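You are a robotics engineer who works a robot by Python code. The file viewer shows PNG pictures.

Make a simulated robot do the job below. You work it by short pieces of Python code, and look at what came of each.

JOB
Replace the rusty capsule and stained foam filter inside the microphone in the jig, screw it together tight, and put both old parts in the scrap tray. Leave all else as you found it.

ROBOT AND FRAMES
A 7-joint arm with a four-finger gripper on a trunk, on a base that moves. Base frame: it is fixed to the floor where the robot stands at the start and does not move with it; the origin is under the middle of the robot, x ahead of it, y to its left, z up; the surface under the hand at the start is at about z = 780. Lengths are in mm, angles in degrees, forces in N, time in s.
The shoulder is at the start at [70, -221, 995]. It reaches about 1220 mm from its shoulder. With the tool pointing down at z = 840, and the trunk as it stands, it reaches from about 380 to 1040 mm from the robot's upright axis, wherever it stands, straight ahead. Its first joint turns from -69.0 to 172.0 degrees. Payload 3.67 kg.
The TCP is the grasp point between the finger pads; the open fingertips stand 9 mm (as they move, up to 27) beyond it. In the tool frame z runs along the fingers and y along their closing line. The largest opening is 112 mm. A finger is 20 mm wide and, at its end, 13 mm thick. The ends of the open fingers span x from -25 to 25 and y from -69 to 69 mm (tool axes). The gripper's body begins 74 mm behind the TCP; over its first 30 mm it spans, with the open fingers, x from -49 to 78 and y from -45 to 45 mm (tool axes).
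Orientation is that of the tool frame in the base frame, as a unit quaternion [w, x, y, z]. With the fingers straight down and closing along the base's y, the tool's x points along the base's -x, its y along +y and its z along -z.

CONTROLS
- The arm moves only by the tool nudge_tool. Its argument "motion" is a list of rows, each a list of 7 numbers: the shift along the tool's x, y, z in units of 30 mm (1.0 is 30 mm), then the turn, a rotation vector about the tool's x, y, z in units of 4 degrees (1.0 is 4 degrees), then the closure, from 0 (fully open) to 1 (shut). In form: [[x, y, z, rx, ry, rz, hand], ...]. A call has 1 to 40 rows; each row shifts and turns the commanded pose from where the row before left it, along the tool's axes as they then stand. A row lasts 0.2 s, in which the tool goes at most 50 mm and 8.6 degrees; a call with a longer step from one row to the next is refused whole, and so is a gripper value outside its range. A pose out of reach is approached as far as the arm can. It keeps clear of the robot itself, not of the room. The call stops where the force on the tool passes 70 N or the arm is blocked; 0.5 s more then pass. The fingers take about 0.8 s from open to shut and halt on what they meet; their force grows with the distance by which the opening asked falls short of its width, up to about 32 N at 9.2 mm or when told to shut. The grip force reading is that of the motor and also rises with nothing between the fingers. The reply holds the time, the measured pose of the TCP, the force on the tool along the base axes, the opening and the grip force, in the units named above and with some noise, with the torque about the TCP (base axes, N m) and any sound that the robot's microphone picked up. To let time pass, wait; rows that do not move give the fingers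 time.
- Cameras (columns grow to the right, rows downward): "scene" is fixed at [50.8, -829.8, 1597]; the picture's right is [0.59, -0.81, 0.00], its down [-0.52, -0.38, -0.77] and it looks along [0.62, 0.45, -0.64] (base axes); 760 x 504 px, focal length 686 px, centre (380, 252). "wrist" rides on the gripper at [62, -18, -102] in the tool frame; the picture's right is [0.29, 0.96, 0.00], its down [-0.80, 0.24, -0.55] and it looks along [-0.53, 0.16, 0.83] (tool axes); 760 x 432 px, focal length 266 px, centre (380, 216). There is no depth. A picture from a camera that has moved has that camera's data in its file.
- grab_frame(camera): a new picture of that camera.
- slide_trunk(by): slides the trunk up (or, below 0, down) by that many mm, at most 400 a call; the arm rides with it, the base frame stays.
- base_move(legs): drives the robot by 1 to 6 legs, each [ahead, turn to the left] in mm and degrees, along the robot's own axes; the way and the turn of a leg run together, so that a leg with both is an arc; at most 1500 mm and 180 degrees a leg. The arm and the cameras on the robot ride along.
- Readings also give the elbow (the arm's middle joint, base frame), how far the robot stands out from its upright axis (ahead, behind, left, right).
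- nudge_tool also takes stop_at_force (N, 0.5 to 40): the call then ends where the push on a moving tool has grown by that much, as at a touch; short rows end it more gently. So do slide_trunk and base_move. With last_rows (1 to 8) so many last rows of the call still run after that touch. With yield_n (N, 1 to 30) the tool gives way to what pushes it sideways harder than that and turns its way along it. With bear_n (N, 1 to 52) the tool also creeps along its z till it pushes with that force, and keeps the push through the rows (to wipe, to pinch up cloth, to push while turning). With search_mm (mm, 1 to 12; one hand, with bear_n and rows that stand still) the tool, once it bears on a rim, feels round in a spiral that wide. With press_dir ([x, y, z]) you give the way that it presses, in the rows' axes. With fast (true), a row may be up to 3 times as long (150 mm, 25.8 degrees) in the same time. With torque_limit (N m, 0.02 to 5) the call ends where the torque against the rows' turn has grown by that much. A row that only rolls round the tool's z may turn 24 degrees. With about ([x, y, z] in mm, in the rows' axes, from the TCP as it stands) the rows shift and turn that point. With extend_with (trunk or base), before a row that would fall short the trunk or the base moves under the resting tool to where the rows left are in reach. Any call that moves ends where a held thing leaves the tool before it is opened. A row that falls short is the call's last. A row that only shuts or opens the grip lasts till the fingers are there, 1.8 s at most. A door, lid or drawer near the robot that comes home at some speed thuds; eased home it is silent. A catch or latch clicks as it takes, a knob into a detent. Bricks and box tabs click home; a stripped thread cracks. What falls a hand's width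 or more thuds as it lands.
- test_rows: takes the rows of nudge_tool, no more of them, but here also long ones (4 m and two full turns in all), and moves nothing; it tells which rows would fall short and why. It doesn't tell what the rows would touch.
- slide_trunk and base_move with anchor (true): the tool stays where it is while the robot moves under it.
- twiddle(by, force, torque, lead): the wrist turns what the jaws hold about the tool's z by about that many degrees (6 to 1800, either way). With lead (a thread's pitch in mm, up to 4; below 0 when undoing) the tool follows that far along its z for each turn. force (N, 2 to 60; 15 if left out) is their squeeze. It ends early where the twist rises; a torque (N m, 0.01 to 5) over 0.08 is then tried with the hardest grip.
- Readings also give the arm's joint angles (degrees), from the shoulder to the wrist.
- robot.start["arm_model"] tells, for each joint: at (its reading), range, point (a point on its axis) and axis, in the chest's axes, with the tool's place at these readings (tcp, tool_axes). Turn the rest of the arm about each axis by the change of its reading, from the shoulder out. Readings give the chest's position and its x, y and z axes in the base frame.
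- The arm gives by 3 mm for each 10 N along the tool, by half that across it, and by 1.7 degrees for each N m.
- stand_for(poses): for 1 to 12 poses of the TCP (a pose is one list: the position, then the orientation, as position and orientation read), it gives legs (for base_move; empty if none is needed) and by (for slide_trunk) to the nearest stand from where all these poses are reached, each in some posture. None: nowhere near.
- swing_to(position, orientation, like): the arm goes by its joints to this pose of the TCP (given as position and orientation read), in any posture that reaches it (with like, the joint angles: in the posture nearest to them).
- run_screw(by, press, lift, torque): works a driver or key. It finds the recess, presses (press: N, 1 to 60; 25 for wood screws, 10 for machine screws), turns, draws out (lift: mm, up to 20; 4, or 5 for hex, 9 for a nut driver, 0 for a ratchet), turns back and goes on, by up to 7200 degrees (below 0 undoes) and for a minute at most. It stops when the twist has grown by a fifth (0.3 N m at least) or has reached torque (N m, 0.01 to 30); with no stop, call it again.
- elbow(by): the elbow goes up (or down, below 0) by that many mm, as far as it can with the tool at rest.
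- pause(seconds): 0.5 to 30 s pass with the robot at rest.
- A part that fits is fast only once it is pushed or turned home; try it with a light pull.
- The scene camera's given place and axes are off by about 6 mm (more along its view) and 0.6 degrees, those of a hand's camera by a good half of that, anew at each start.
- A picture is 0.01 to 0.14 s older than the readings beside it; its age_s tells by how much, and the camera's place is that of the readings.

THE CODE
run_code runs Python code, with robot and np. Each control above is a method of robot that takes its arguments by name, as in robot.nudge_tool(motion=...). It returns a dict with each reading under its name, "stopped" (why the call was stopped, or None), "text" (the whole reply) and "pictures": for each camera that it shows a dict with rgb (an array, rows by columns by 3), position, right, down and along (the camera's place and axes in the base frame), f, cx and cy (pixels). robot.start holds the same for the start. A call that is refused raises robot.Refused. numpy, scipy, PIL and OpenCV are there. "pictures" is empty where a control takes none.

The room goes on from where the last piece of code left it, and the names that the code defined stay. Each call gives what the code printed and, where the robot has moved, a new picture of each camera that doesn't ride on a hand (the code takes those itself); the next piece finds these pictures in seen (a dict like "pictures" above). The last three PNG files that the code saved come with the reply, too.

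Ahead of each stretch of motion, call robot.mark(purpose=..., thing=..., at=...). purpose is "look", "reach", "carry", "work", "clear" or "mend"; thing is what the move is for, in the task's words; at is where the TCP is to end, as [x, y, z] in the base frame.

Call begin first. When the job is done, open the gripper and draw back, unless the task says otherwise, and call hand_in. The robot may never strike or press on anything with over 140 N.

Request:
begin()

```text
The code runs in /workdir/runs/start0.
t: 0.0
position: [674.7, -290.0, 1190.3]
orientation: [0.0, 0.0, 1.0, 0.0]
ft_force: [0.7, -0.3, 0.2]
ft_torque: [0.02, -0.04, 0.01]
width: 111.9
grasp_force: 0.0
joint angles: [169.2, 2.5, -5.0, 93.8, -1.6, -75.2, -4.9]
elbow: [203.7, -249.2, 1497.0]
trunk travel left (down, up): [-443.0, 397.0]
robot x, y, heading: [0.1, 0.9, -0.0]
stands out: [723.0, 280.0, 300.0, 368.0]
chest position: [-0.6, -0.6, 994.4]
chest axes: [[1.0, 0.0, -0.0001], [0.0, 1.0, 0.0003], [0.0001, -0.0003, 1.0]]
at 0 s; pictures: scene
```

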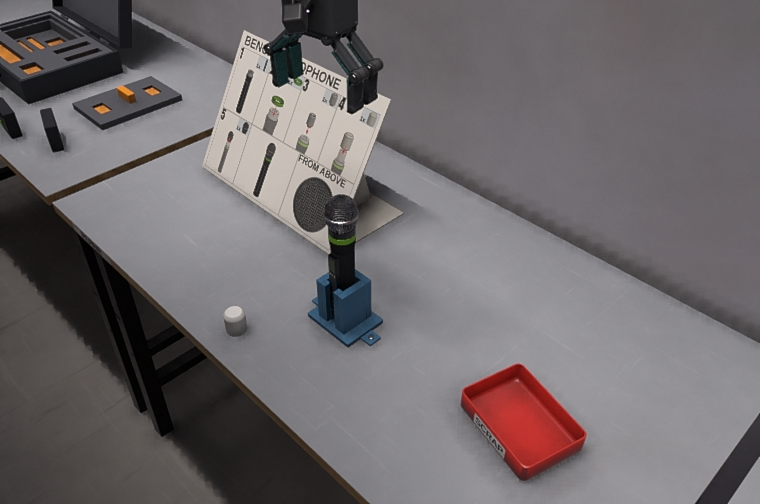

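```python
from PIL import Image
import json
print({k:v for k,v in robot.start.items() if k!='pictures'})
s=robot.grab_frame(camera='scene'); w=robot.grab_frame(camera='wrist')
print(s['text'])
S=s['pictures']['scene']; W=w['pictures']['wrist']
print({k:v for k,v in S.items() if k!='rgb'}); print({k:v for k,v in W.items() if k!='rgb'})
def crop(P,box,sc,name):
    im=Image.fromarray(P['rgb'] if isinstance(P,dict) else P).crop(box); im=im.resize((int(im.width*sc),int(im.height*sc)),Image.BICUBIC); im.save(name)
crop(S,(190,10,420,260),5,'a.png')
crop(S,(200,180,420,360),5,'b.png')
crop(W,(0,0,760,432),2,'c.png')
```

```text
{'stopped': None, 'text': 't: 0.0\nposition: [674.7, -290.0, 1190.3]\norientation: [0.0, 0.0, 1.0, 0.0]\nft_force: [0.7, -0.3, 0.2]\nft_torque: [0.02, -0.04, 0.01]\nwidth: 111.9\ngrasp_force: 0.0\njoint angles: [169.2, 2.5, -5.0, 93.8, -1.6, -75.2, -4.9]\nelbow: [203.7, -249.2, 1497.0]\ntrunk travel left (down, up): [-443.0, 397.0]\nrobot x, y, heading: [0.1, 0.9, -0.0]\nstands out: [723.0, 280.0, 300.0, 368.0]\nchest position: [-0.6, -0.6, 994.4]\nchest axes: [[1.0, 0.0, -0.0001], [0.0, 1.0, 0.0003], [0.0001, -0.0003, 1.0]]', 't': 0.0, 'position': [674.7, -290.0, 1190.3], 'orientation': [0.0, 0.0, 1.0, 0.0], 'ft_force': [0.7, -0.3, 0.2], 'ft_torque': [0.02, -0.04, 0.01], 'width': 111.9, 'grasp_force': 0.0, 'joint angles': [169.2, 2.5, -5.0, 93.8, -1.6, -75.2, -4.9], 'elbow': [203.7, -249.2, 1497.0], 'trunk travel left (down, up)': [-443.0, 397.0], 'robot x, y, heading': [0.1, 0.9, -0.0], 'stands out': [723.0, 280.0, 300.0, 368.0], 'chest position': [-0.6, -0.6, 994.4], 'chest axes': [[1.0, 0.0, -0.0001], [0.0, 1.0, 0.0003], [0.0001, -0.0003, 1.0]], 'arm_model': {'at': [169.25, 2.54, -4.96, 93.83, -1.64, -75.23, -4.92], 'range': [[-66.0, 170.0], [-23.0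, 147.0], [-147.0, 147.0], [2.0, 144.0], [-164.0, 164.0], [-115.0, 115.0], [-172.0, 172.0]], 'point': [[69.9, -135.9, 0.1], [69.9, -221.2, 0.2], [98.9, -228.0, 153.3], [202.5, -247.2, 503.6], [359.6, -261.8, 499.9], [674.1, -289.0, 416.7], [674.1, -289.1, 361.7]], 'axis': [[0.0, -1.0, 0.0003], [0.9825, -0.0001, -0.1864], [0.1862, -0.0441, 0.9815], [0.0932, 0.9953, 0.027], [0.9634, -0.0833, -0.2546], [-0.0859, -0.9963, 0.0006], [0.0003, -0.0007, -1.0]], 'slides': [False, False, False, False, False, False, False], 'tcp': [674.2, -289.2, 195.2], 'tool_axes': [[-1.0, 0.0002, -0.0003], [0.0002, 1.0, -0.0007], [0.0003, -0.0007, -1.0]]}}
taken
{'position': array([  50.8, -829.8, 1597. ]), 'right': array([ 0.5873, -0.8094,  0.    ]), 'down': array([-0.5194, -0.3769, -0.7669]), 'along': array([ 0.6207,  0.4504, -0.6418]), 'f': 686.5, 'cx': 380.0, 'cy': 252.0, 'age_s': 0.029}
{'position': array([ 612.5, -308.7, 1292.3]), 'right': array([-2.874e-01,  9.578e-01,  4.000e-04]), 'down': array([0.7978, 0.2391, 0.5535]), 'along': array([ 0.53  ,  0.1595, -0.8329]), 'f': 265.9, 'cx': 380.0, 'cy': 216.0, 'age_s': 0.043}
at 0 s; pictures: a.png, b.png, c.png
```

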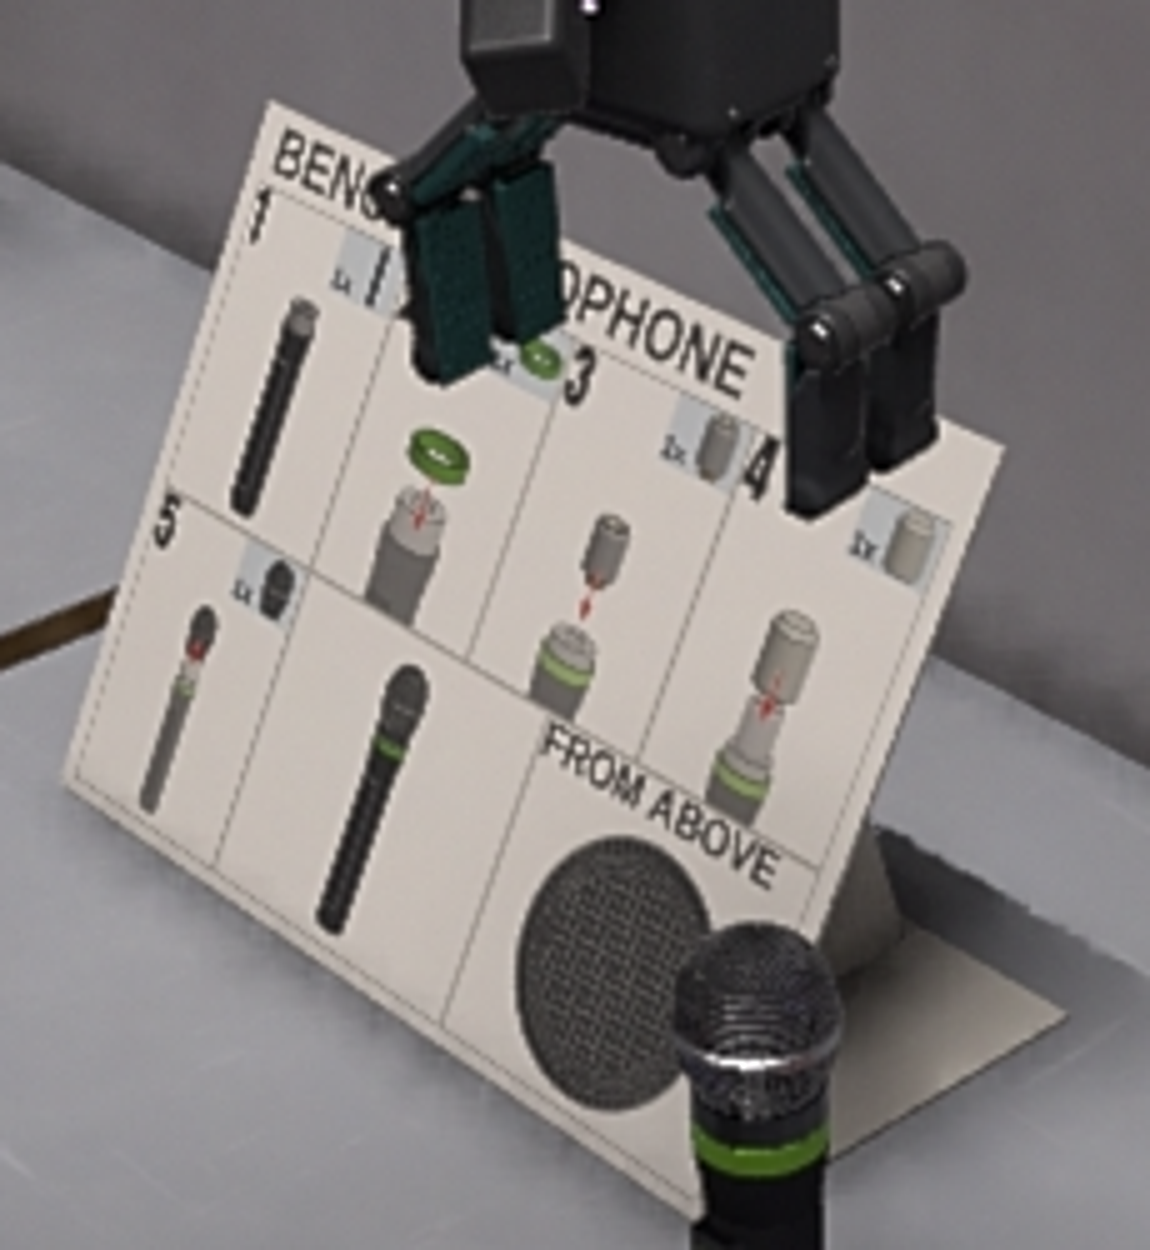

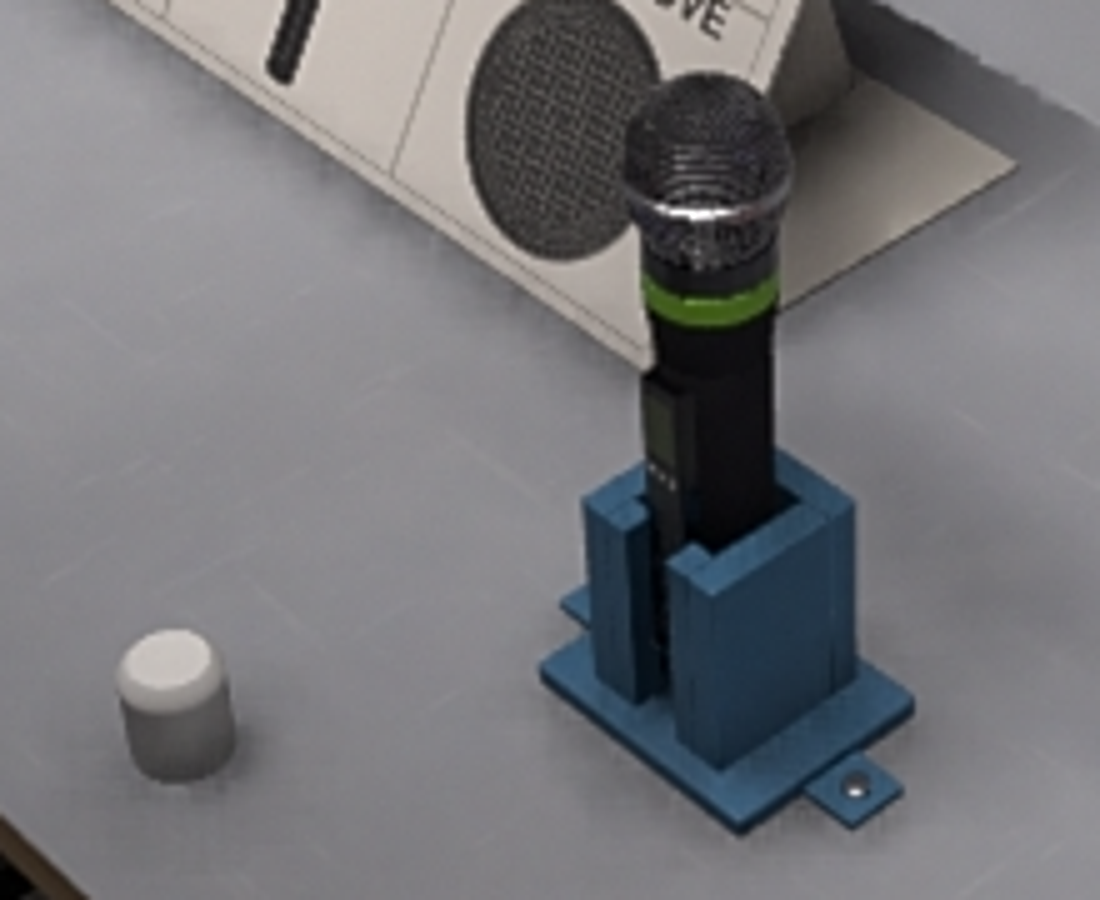

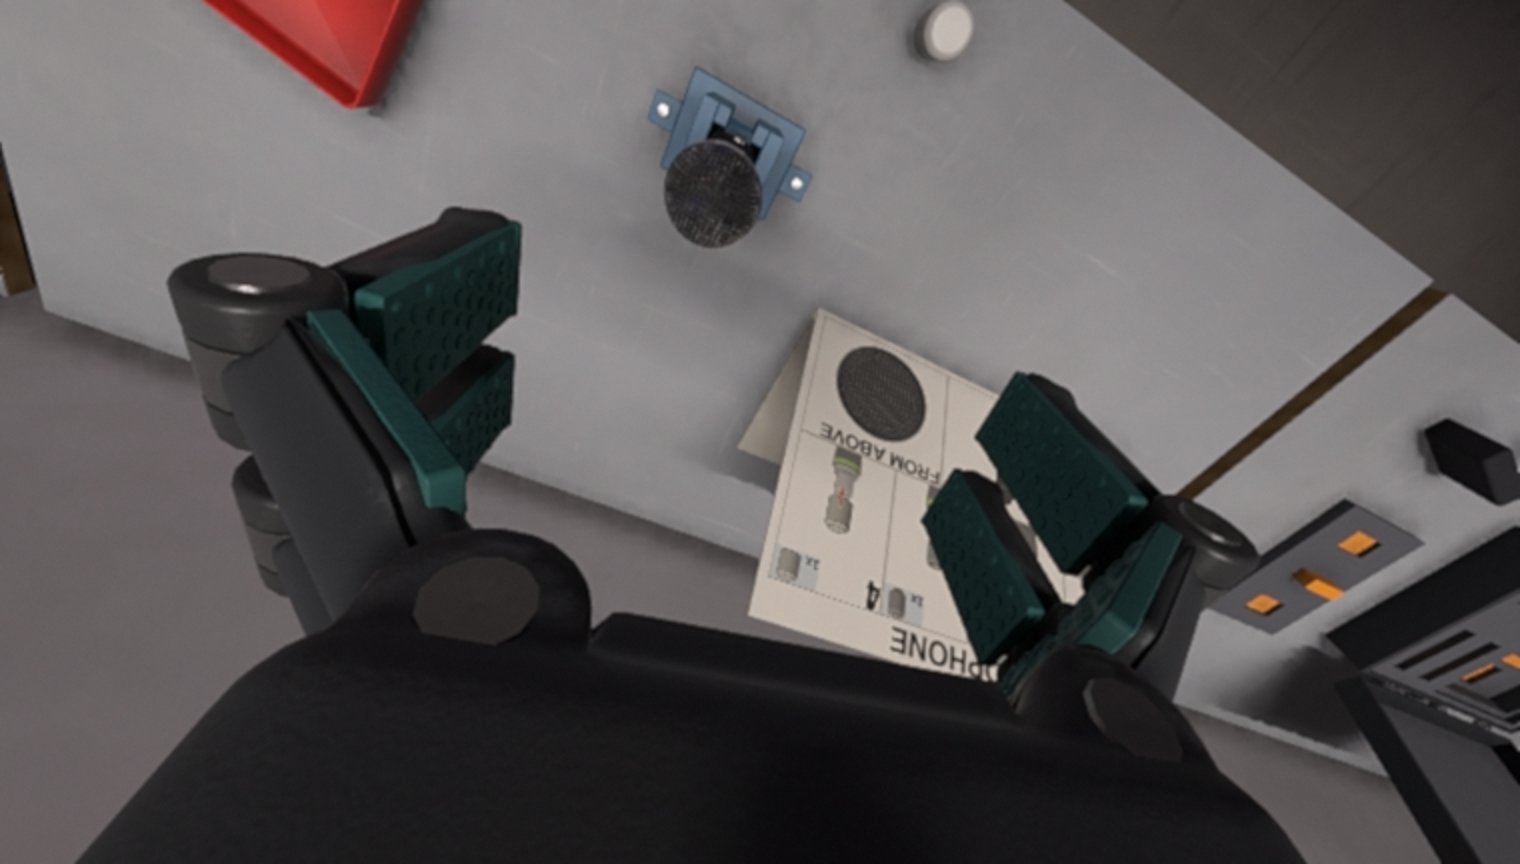

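```python
def avg(cam,n=6):
    Ps=[robot.grab_frame(camera=cam)['pictures'][cam] for i in range(n)]
    P=dict(Ps[-1]); P['rgb']=np.mean([p['rgb'].astype(float) for p in Ps],0).round().astype(np.uint8)
    for k in ('position','right','down','along'): P[k]=np.mean([p[k] for p in Ps],0)
    return P
S0=avg('scene'); W0=avg('wrist')
def ray(P,u,v):
    d=P['along']+P['right']*(u-P['cx'])/P['f']+P['down']*(v-P['cy'])/P['f']; return d/np.linalg.norm(d)
def onz(P,u,v,z):
    d=ray(P,u,v); return P['position']+d*(z-P['position'][2])/d[2]
def proj(P,X):
    d=np.array(X)-P['position']; a=d@P['along']; return np.stack([P['cx']+P['f']*(d@P['right'])/a,P['cy']+P['f']*(d@P['down'])/a],-1)
def tri(obs):
    A=np.zeros((3,3));b=np.zeros(3)
    for P,u,v in obs:
        d=ray(P,u,v);M=np.eye(3)-np.outer(d,d);A+=M;b+=M@P['position']
    X=np.linalg.solve(A,b)
    return X,[round(float(np.linalg.norm(np.cross(X-P['position'],ray(P,u,v)))),2) for P,u,v in obs]
np.set_printoptions(precision=2,suppress=True)
crop(S0,(0,0,760,504),2,'a.png')
crop(S0,(0,0,240,200),5,'b.png')
crop(W0,(300,0,520,140),6,'c.png')
print('screw',tri([(S0,200+856/5,180+786/5),(W0,663/2,109/2)]))
print('foam top',tri([(S0,200+172/5,180+660/5),(W0,950/2,30/2)]))
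print('head',tri([(S0,200+708/5,180+160/5),(W0,713/2,193/2)]))
```

```text
screw (array([ 653.58, -376.76,  789.  ]), [1.43, 1.43])
foam top (array([ 545.19, -186.25,  820.61]), [1.72, 1.72])
head (array([ 664.3 , -316.9 , 1004.91]), [0.68, 0.68])
at 0 s; pictures: a.png, b.png, c.png
```

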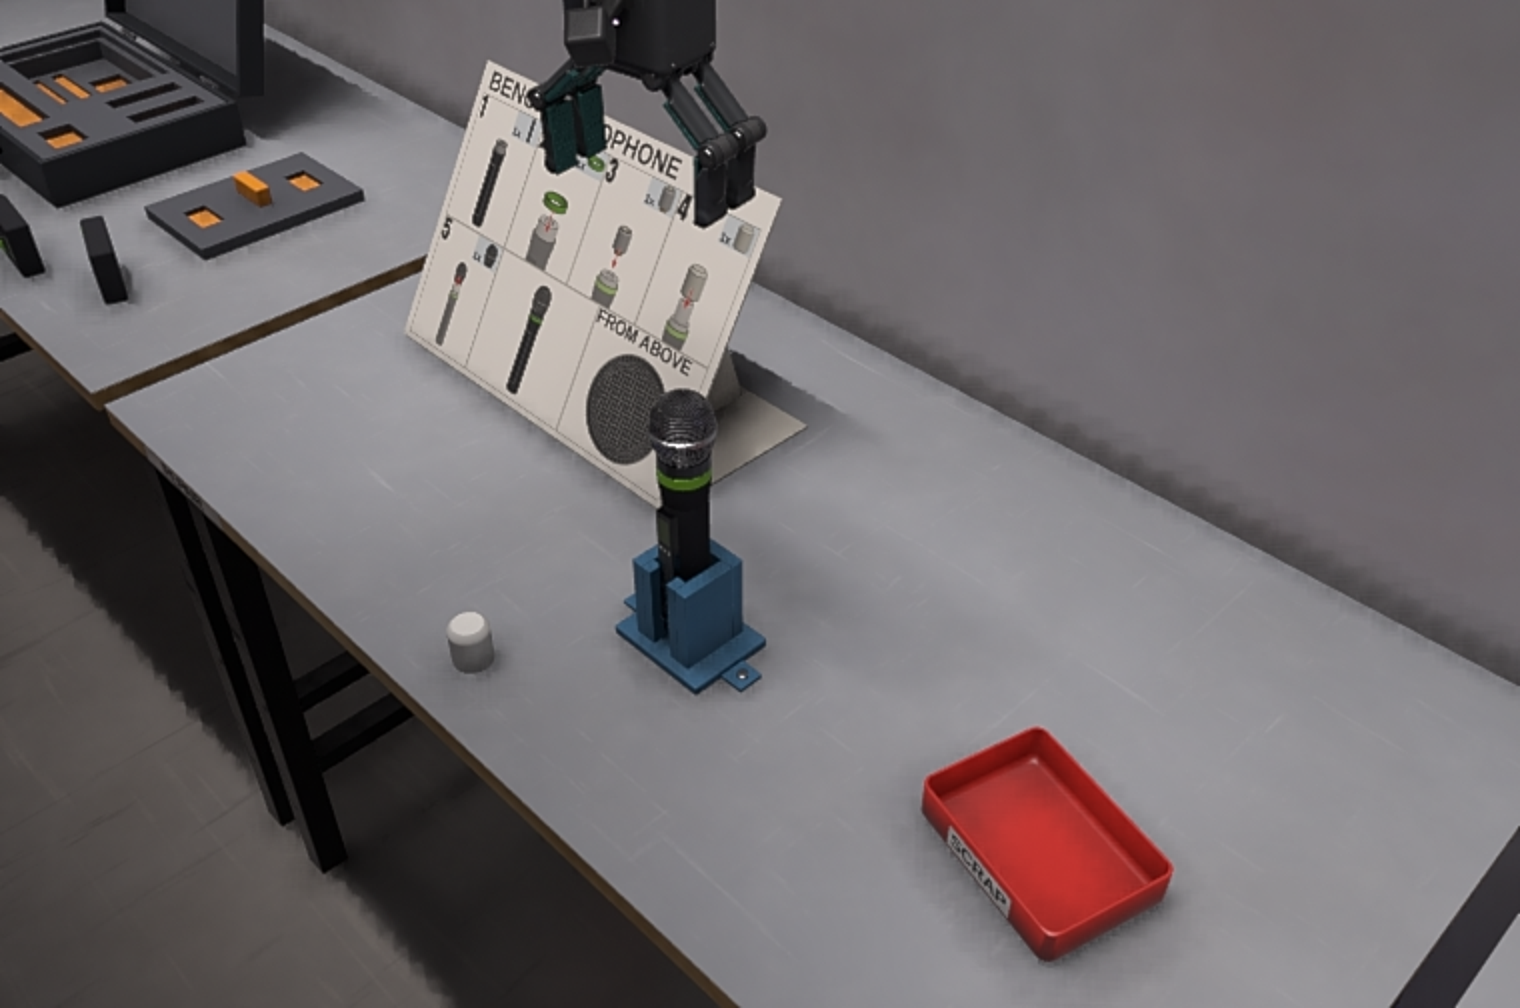

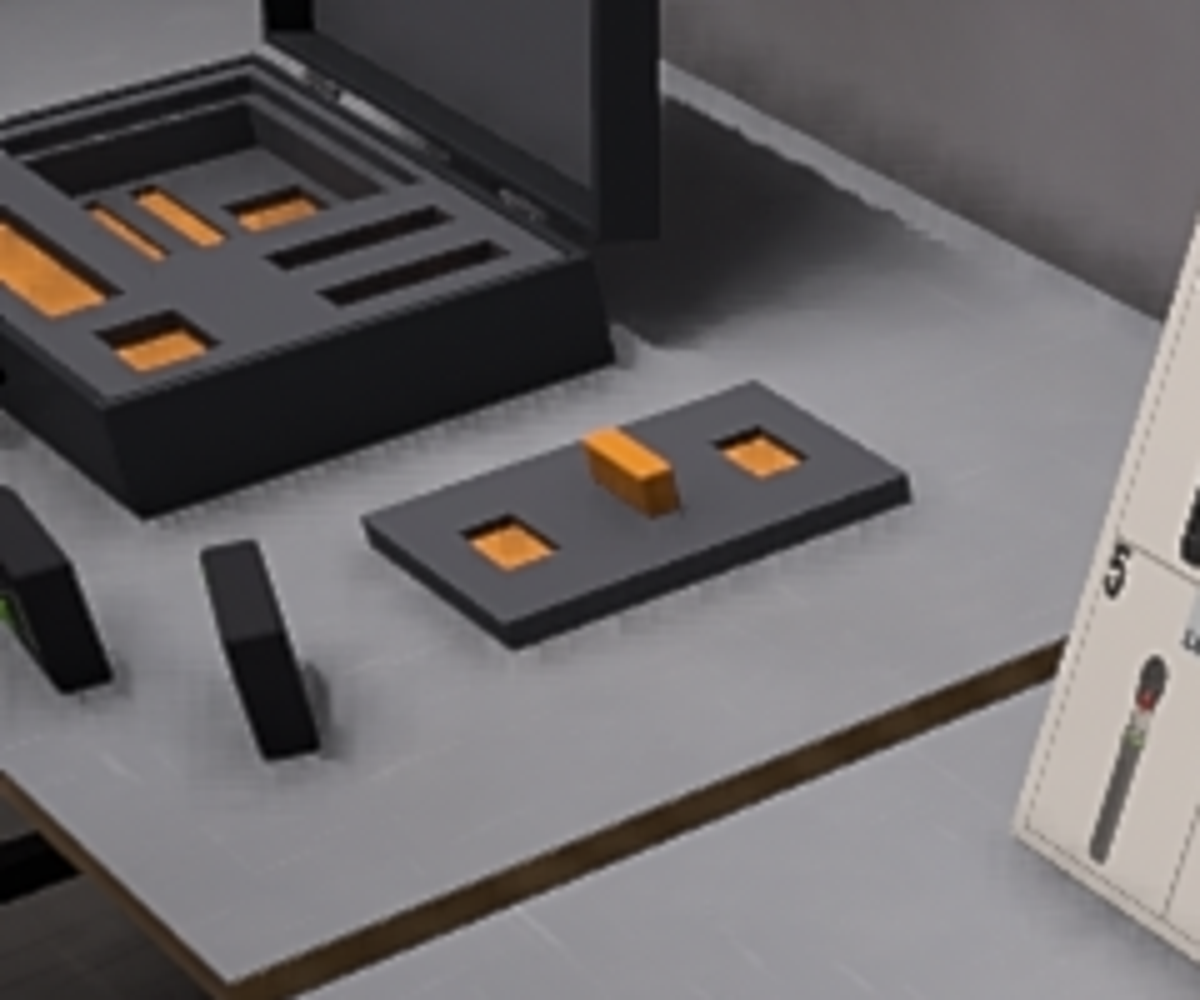

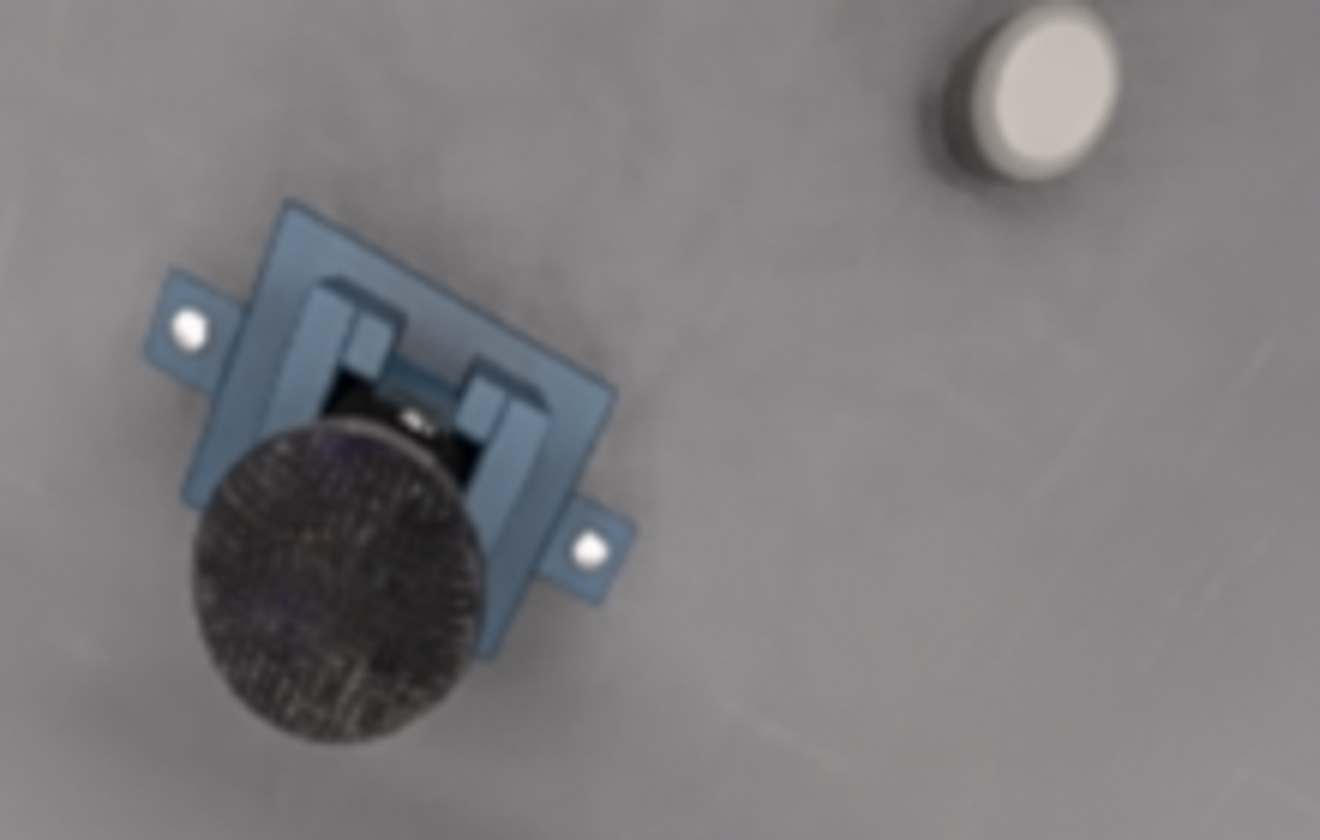

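```python
import cv2
def topdown(P,z=780,xr=(300,1200),yr=(-1100,500),res=1.0):
    xs=np.arange(xr[1],xr[0],-res); ys=np.arange(yr[1],yr[0],-res)
    X,Y=np.meshgrid(xs,ys,indexing='ij'); G=np.stack([X,Y,np.full_like(X,z)],-1)
    uv=proj(P,G).astype(np.float32); a=(G-P['position'])@P['along']; uv[a<0]=-100
    return cv2.remap(P['rgb'],uv[...,0]-.5,uv[...,1]-.5,cv2.INTER_CUBIC)
def grid(im,xr=(300,1200),yr=(-1100,500),res=1.0,st=100):
    im=im.copy()
    for x in range(int(np.ceil(xr[0]/st)*st),int(xr[1]),st):
        r=int((xr[1]-x)/res); cv2.line(im,(0,r),(im.shape[1],r),(255,255,0),1); cv2.putText(im,str(x),(2,r-2),0,.45,(255,255,0))
    for y in range(int(np.ceil(yr[0]/st)*st),int(yr[1]),st):
        c=int((yr[1]-y)/res); cv2.line(im,(c,0),(c,im.shape[0]),(255,255,0),1); cv2.putText(im,str(y),(c+2,12),0,.45,(255,255,0))
    return im
Image.fromarray(grid(topdown(S0))).save('a.png'); Image.fromarray(grid(topdown(W0))).save('b.png')
crop(S0,(255,70,390,190),9,'c.png')
```

```text
at 0 s; pictures: a.png, b.png, c.png
```

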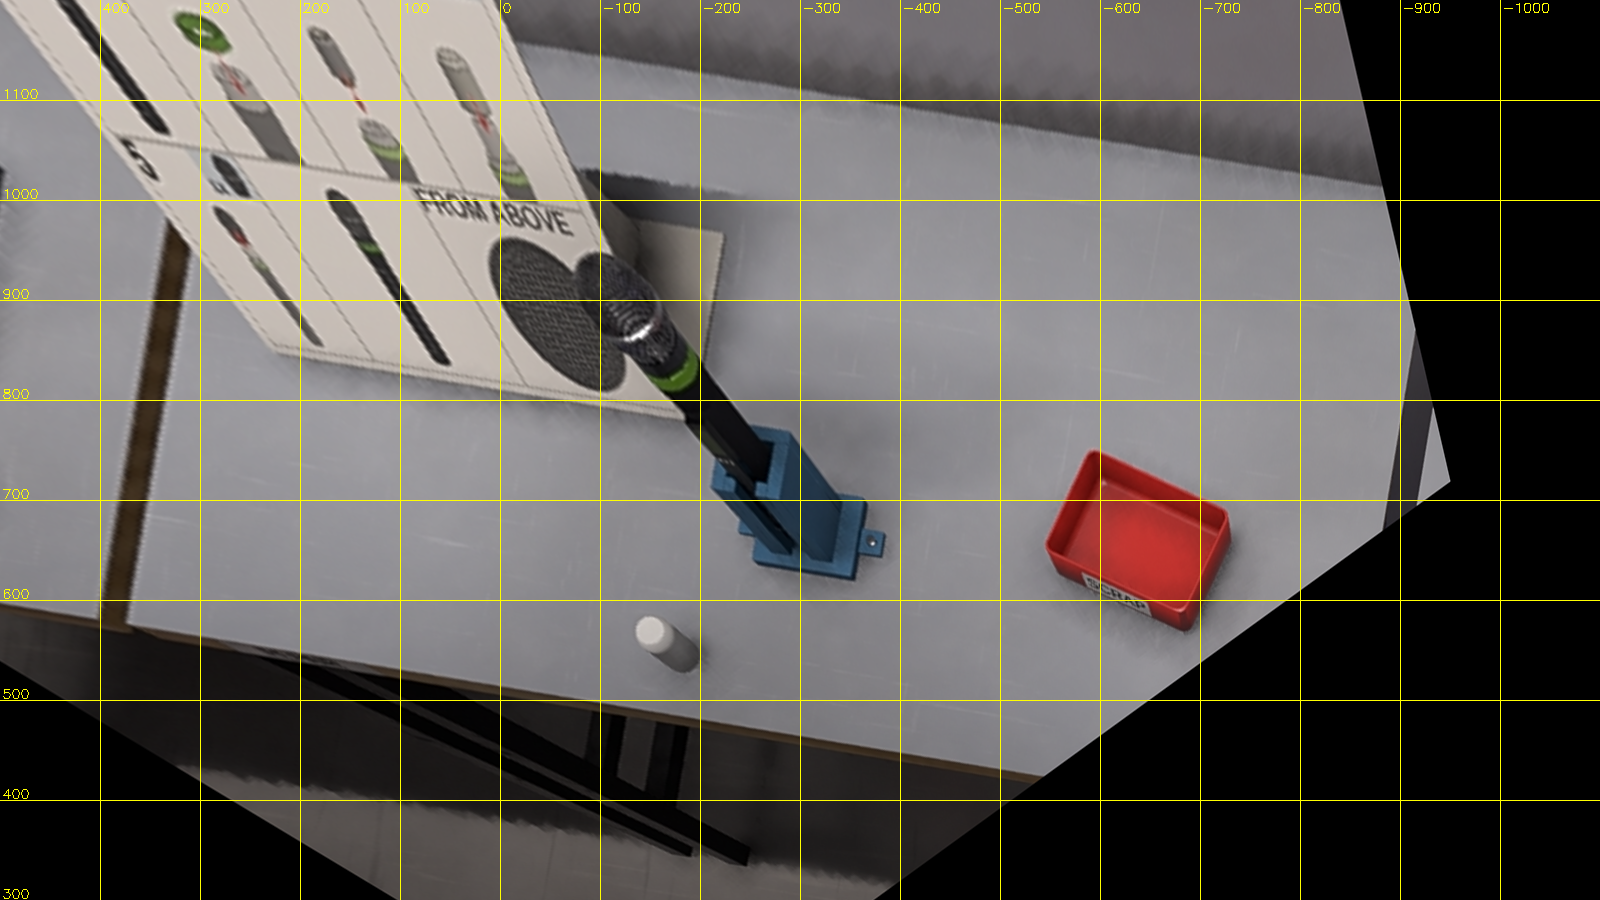

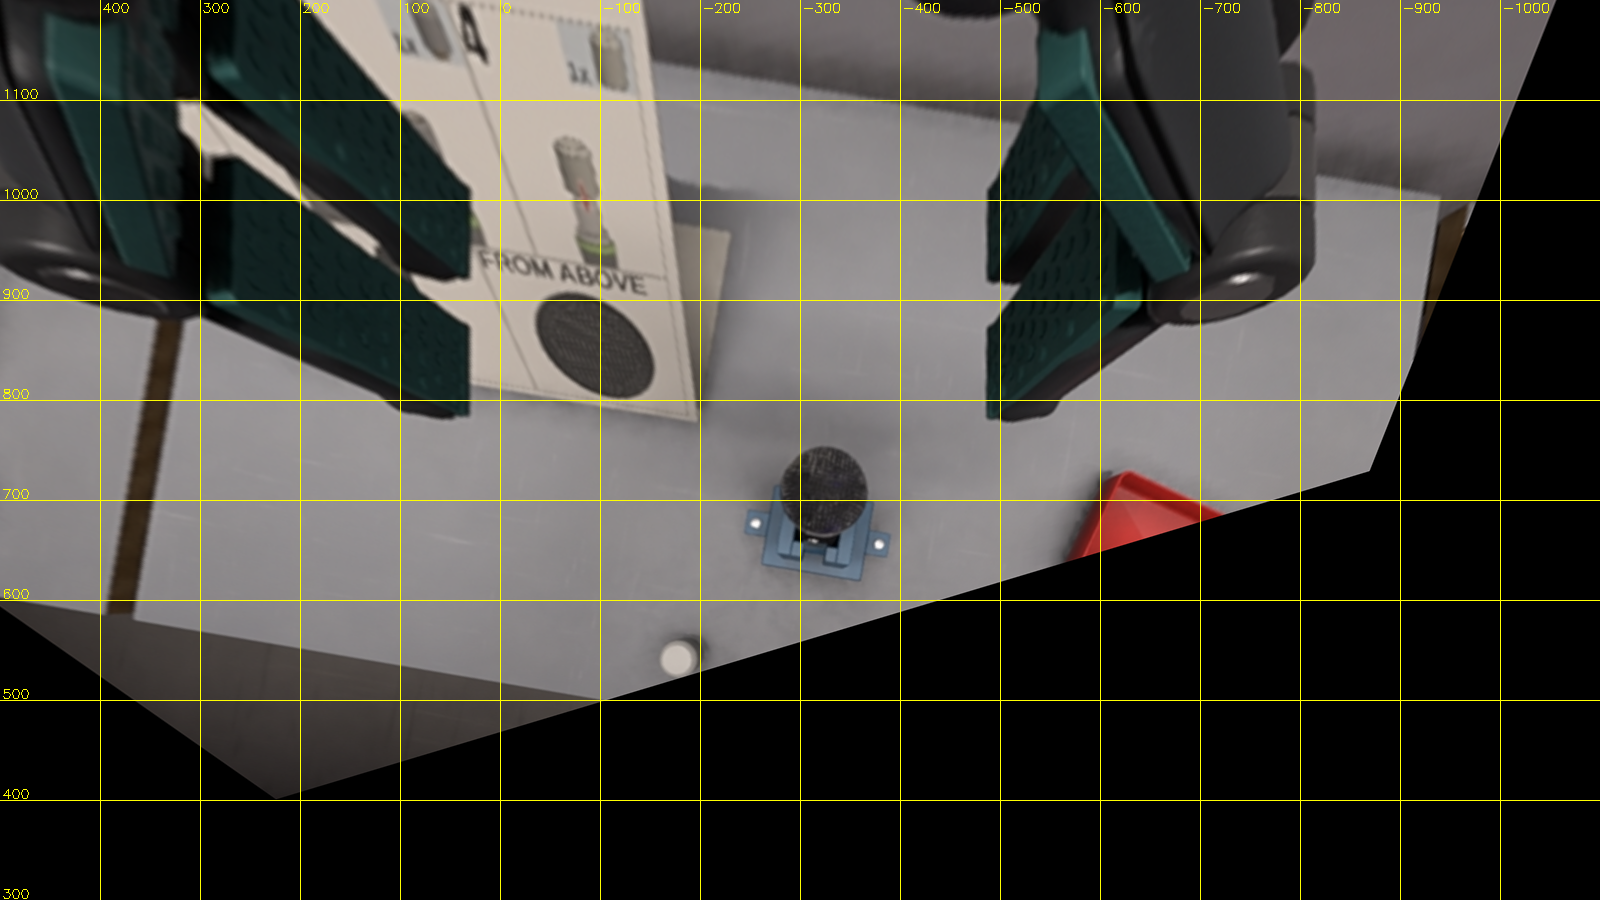

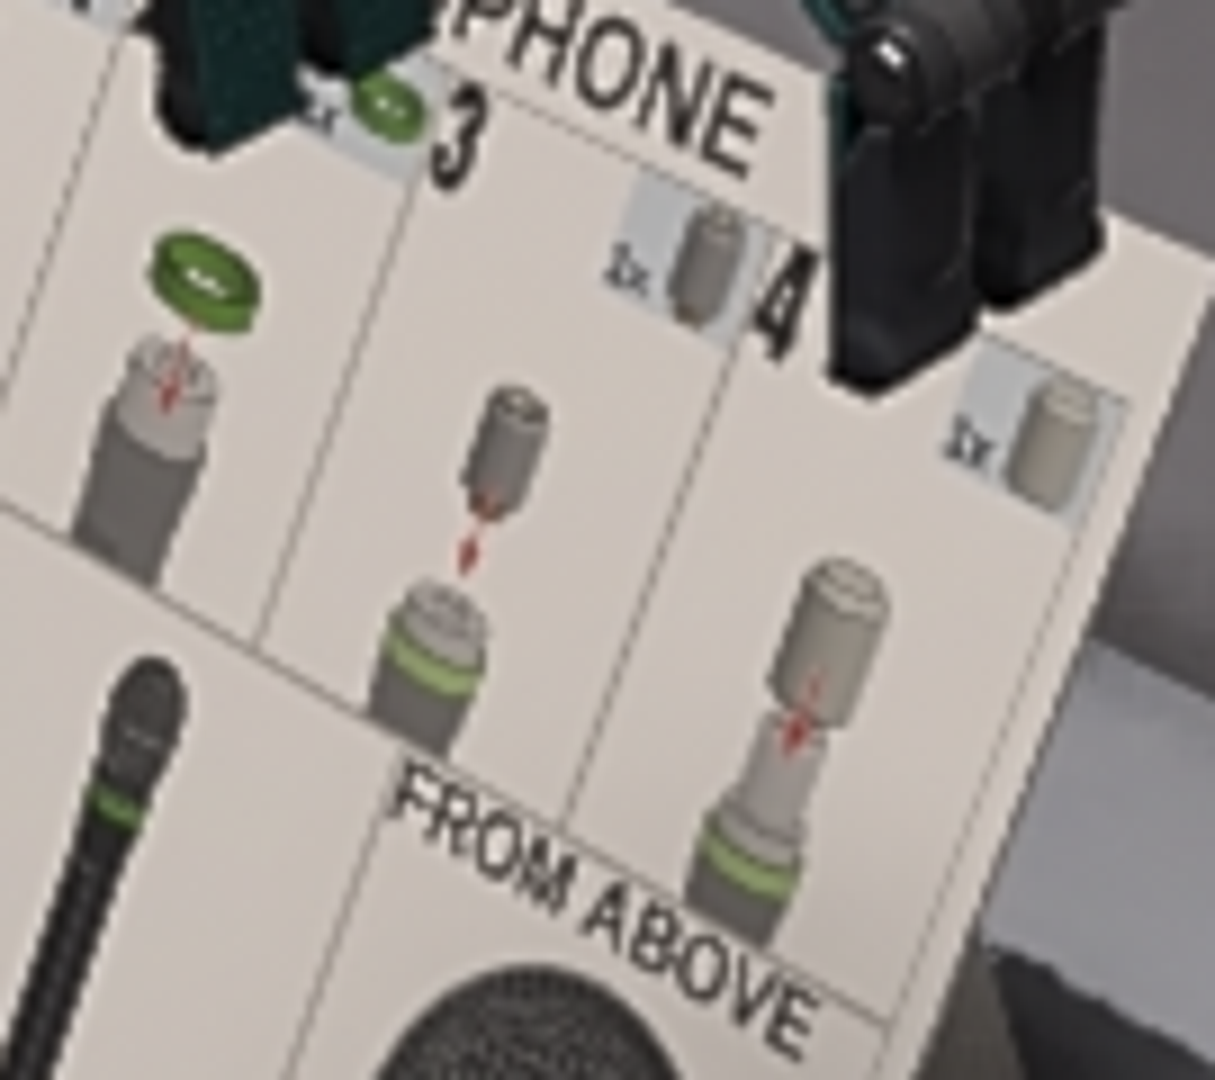

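```python
from scipy.spatial.transform import Rotation as Rot, Slerp
from scipy.optimize import least_squares
from PIL import ImageDraw
def overlay(P,box,sc,name,circles=(),pts=()):
    im=Image.fromarray(P['rgb']).crop(box); im=im.resize((int(im.width*sc),int(im.height*sc)),Image.BICUBIC); d=ImageDraw.Draw(im)
    t=np.linspace(0,2*np.pi,49)
    for (x,y,z,r) in circles:
        uv=(proj(P,np.stack([x+r*np.cos(t),y+r*np.sin(t),z+0*t],-1))-np.array(box[:2]))*sc
        for p in uv: d.ellipse([p[0]-1,p[1]-1,p[0]+1,p[1]+1],fill=(255,255,0))
    for X in pts:
        p=(proj(P,X)-np.array(box[:2]))*sc; d.ellipse([p[0]-3,p[1]-3,p[0]+3,p[1]+3],outline=(255,0,0))
    im.save(name)
def Rq(q): return Rot.from_quat([q[1],q[2],q[3],q[0]])
RD=Rq([0,0,1,0])
def Ryaw(y): return Rot.from_euler('z',y,degrees=True)*RD
st={'r':robot.start,'c':0.0}
def yaw_of(r):
    return (Rq(r['orientation'])*RD.inv()).as_euler('zyx',degrees=True)
def show(r,full=False):
    st['r']=r
    if full: print(r['text'])
    else:
        known={'t','position','orientation','ft_force','ft_torque','width','grasp_force','joint angles','elbow','trunk travel left (down, up)','robot x, y, heading','stands out','chest position','chest axes'}
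        extra=[l for l in r['text'].split('\n') if l.split(':')[0] not in known]
        print('t',r['t'],'pos',r['position'],'ypr',yaw_of(r),'F',r['ft_force'],'T',r['ft_torque'],'w',r['width'],'g',r['grasp_force'],'J',r['joint angles'],'stop',r['stopped'],extra)
    return r
def clo(w): return float(np.clip(1-w/112,0,1))
def rows_for(pts,yaw=None,c=None,vmax=40,blend=30,R1=None,cspan=(0,1),rspan=(0,1),nmin=2):
    r=st['r']; p0=np.array(r['position'],float); R0=Rq(r['orientation'])
    if R1 is None: R1=R0 if yaw is None else Ryaw(yaw)
    P=[p0]+[np.array(p,float) for p in pts]
    path=[P[0]]
    for i in range(1,len(P)-1):
        a,b,cn=P[i-1],P[i],P[i+1]; la=np.linalg.norm(b-a); lb=np.linalg.norm(cn-b)
        s=b+(a-b)/la*min(blend,la*.5); e=b+(cn-b)/lb*min(blend,lb*.5)
        for t in np.linspace(0,1,12): path.append((1-t)**2*s+2*t*(1-t)*b+t*t*e)
    path.append(P[-1]); path=np.array(path)
    L=np.r_[0,np.cumsum(np.linalg.norm(np.diff(path,axis=0),axis=1)+1e-9)]
    rv=(R0.inv()*R1).as_rotvec(); ang=np.degrees(np.linalg.norm(rv))/(rspan[1]-rspan[0])
    n=nmin
    while True:
        wts=np.minimum(np.minimum(np.arange(1,n+1),np.arange(n,0,-1))/3.0,1.0); wts/=wts.sum()
        if wts.max()*L[-1]<=vmax and wts.max()*ang<=8.3: break
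        n+=1
    s=np.cumsum(wts); rows=[]; pp=p0; Rp=R0; c0=st['c']; c1=c0 if c is None else c
    for si in s:
        p=np.array([np.interp(si*L[-1],L,path[:,k]) for k in range(3)])
        Rn=R0*Rot.from_rotvec(rv*np.clip((si-rspan[0])/(rspan[1]-rspan[0]),0,1))
        ci=c0+(c1-c0)*np.clip((si-cspan[0])/(cspan[1]-cspan[0]),0,1)
        rows.append([*(Rp.inv().apply(p-pp)/30),*((Rp.inv()*Rn).as_rotvec(degrees=True)/4),float(np.clip(ci,0,1))]); pp=p;Rp=Rn
    return [[float(x) for x in q] for q in rows],c1
def go(pts,yaw=None,c=None,vmax=40,blend=30,R1=None,cspan=(0,1),rspan=(0,1),nmin=2,**kw):
    rows,c1=rows_for(pts,yaw,c,vmax,blend,R1,cspan,rspan,nmin)
    r=robot.nudge_tool(motion=rows,**kw); st['c']=c1
    return show(r)
def grip(c,n=1):
    r=robot.nudge_tool(motion=[[0,0,0,0,0,0,c]]*n); st['c']=c; return show(r)
overlay(S0,(300,180,390,300),10,'a.png',[(664,-315.5,z,r) for z,r in ((1000,24.5),(965,20),(957,20))])
overlay(W0,(310,20,420,140),9,'b.png',[(664,-316.5,z,r) for z,r in ((1000,24.5),)])
```

```text
at 0 s; pictures: a.png, b.png
```

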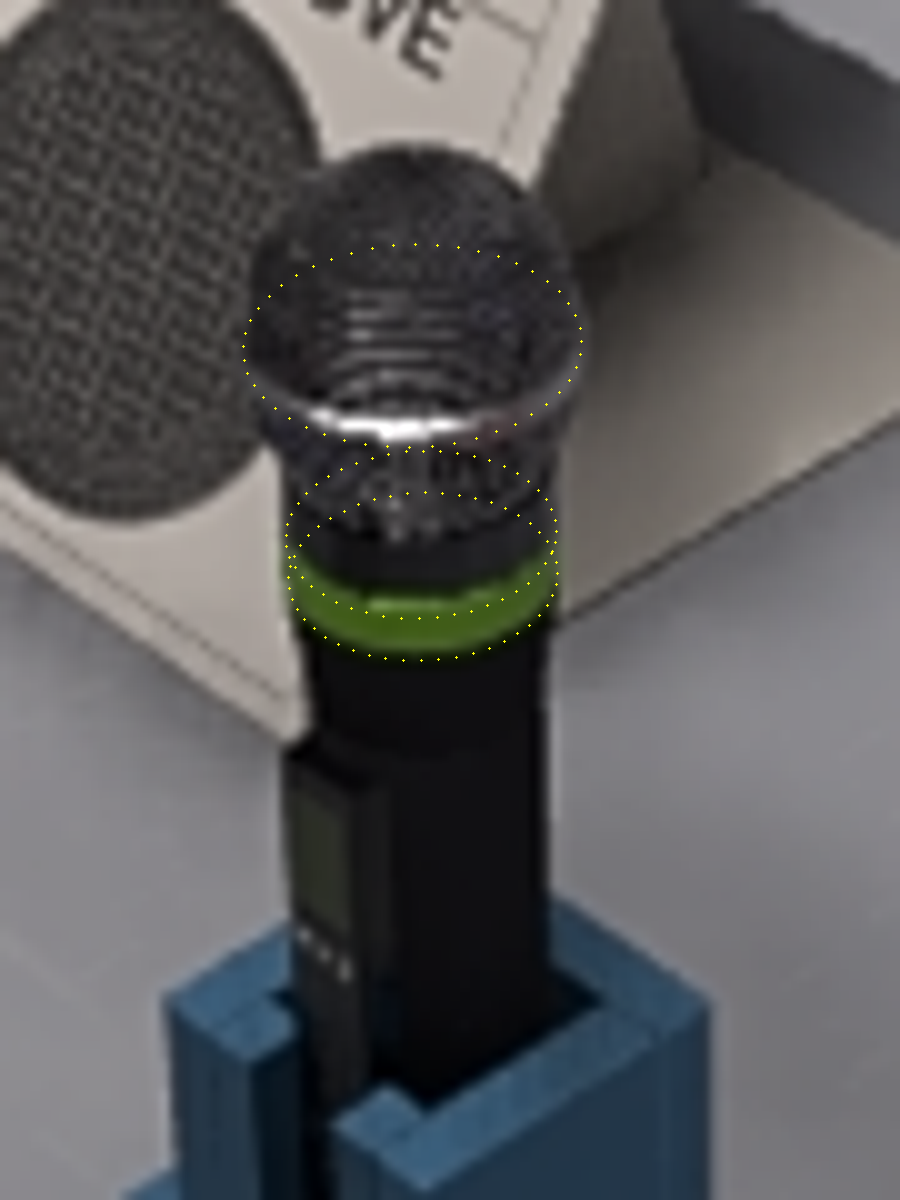

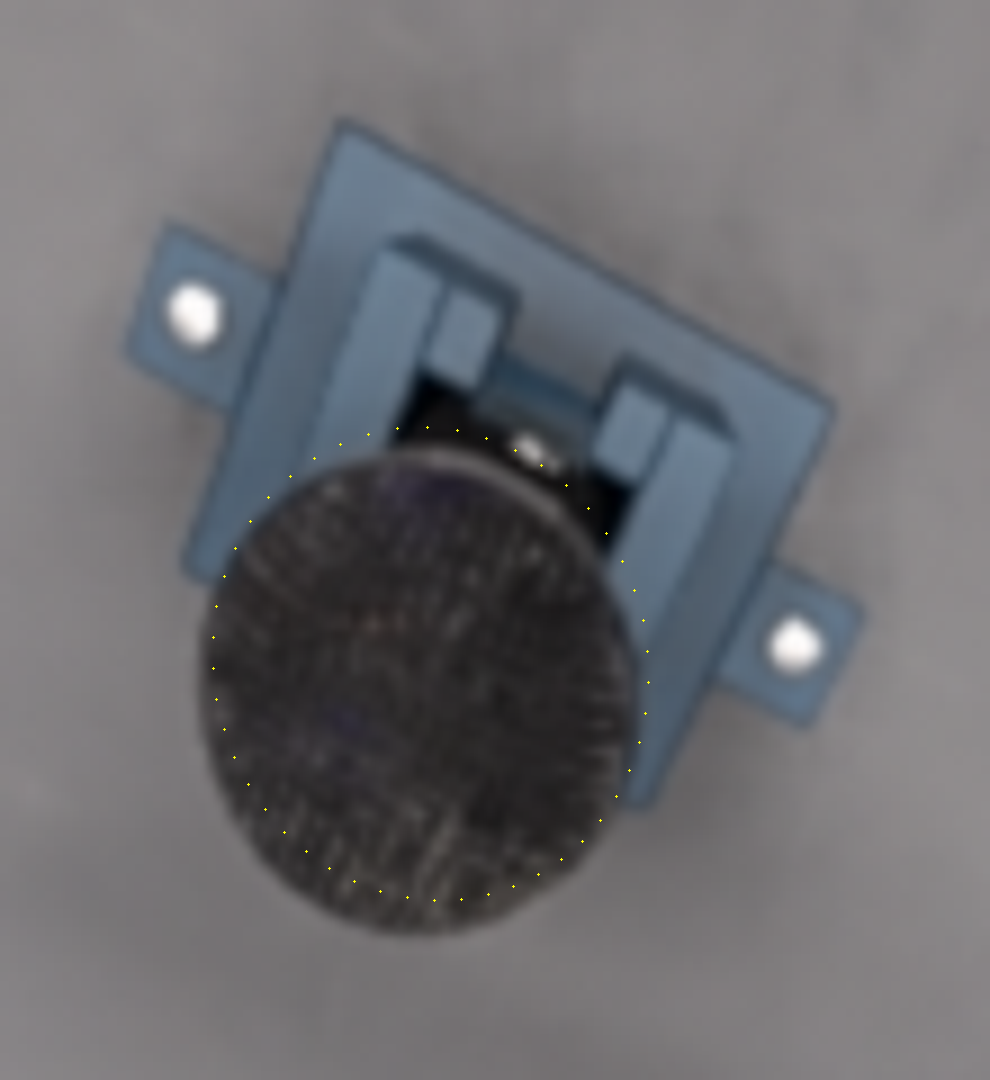

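```python
robot.mark(purpose='reach',thing='microphone grille',at=[666.5,-317,1008])
go([[666.5,-317,1062]],yaw=0,c=clo(76))
W1=avg('wrist'); S1=avg('scene')
print(W1['position'])
overlay(W1,(0,0,760,432),2,'a.png',[(666.5,-318,z,r) for z,r in ((998,24.5),)])
overlay(S1,(270,100,420,300),6,'b.png',[(664,-315.5,z,r) for z,r in ((1000,24.5),)])
```

```text
t 1.9 pos [665.9, -318.8, 1060.3] ypr [ 0.    0.   -0.11] F [0.2, 0.1, -0.4] T [-0.01, 0.01, 0.01] w 75.4 g 0.2 J [165.7, 4.7, -6.9, 104.8, -3.4, -60.5, -6.2] stop None ["joints allow a turn about the tool's z of: [80.0, -210.0]"]
[ 606.  -337.  1163.5]
at 2 s; pictures: scene, a.png, b.png
```

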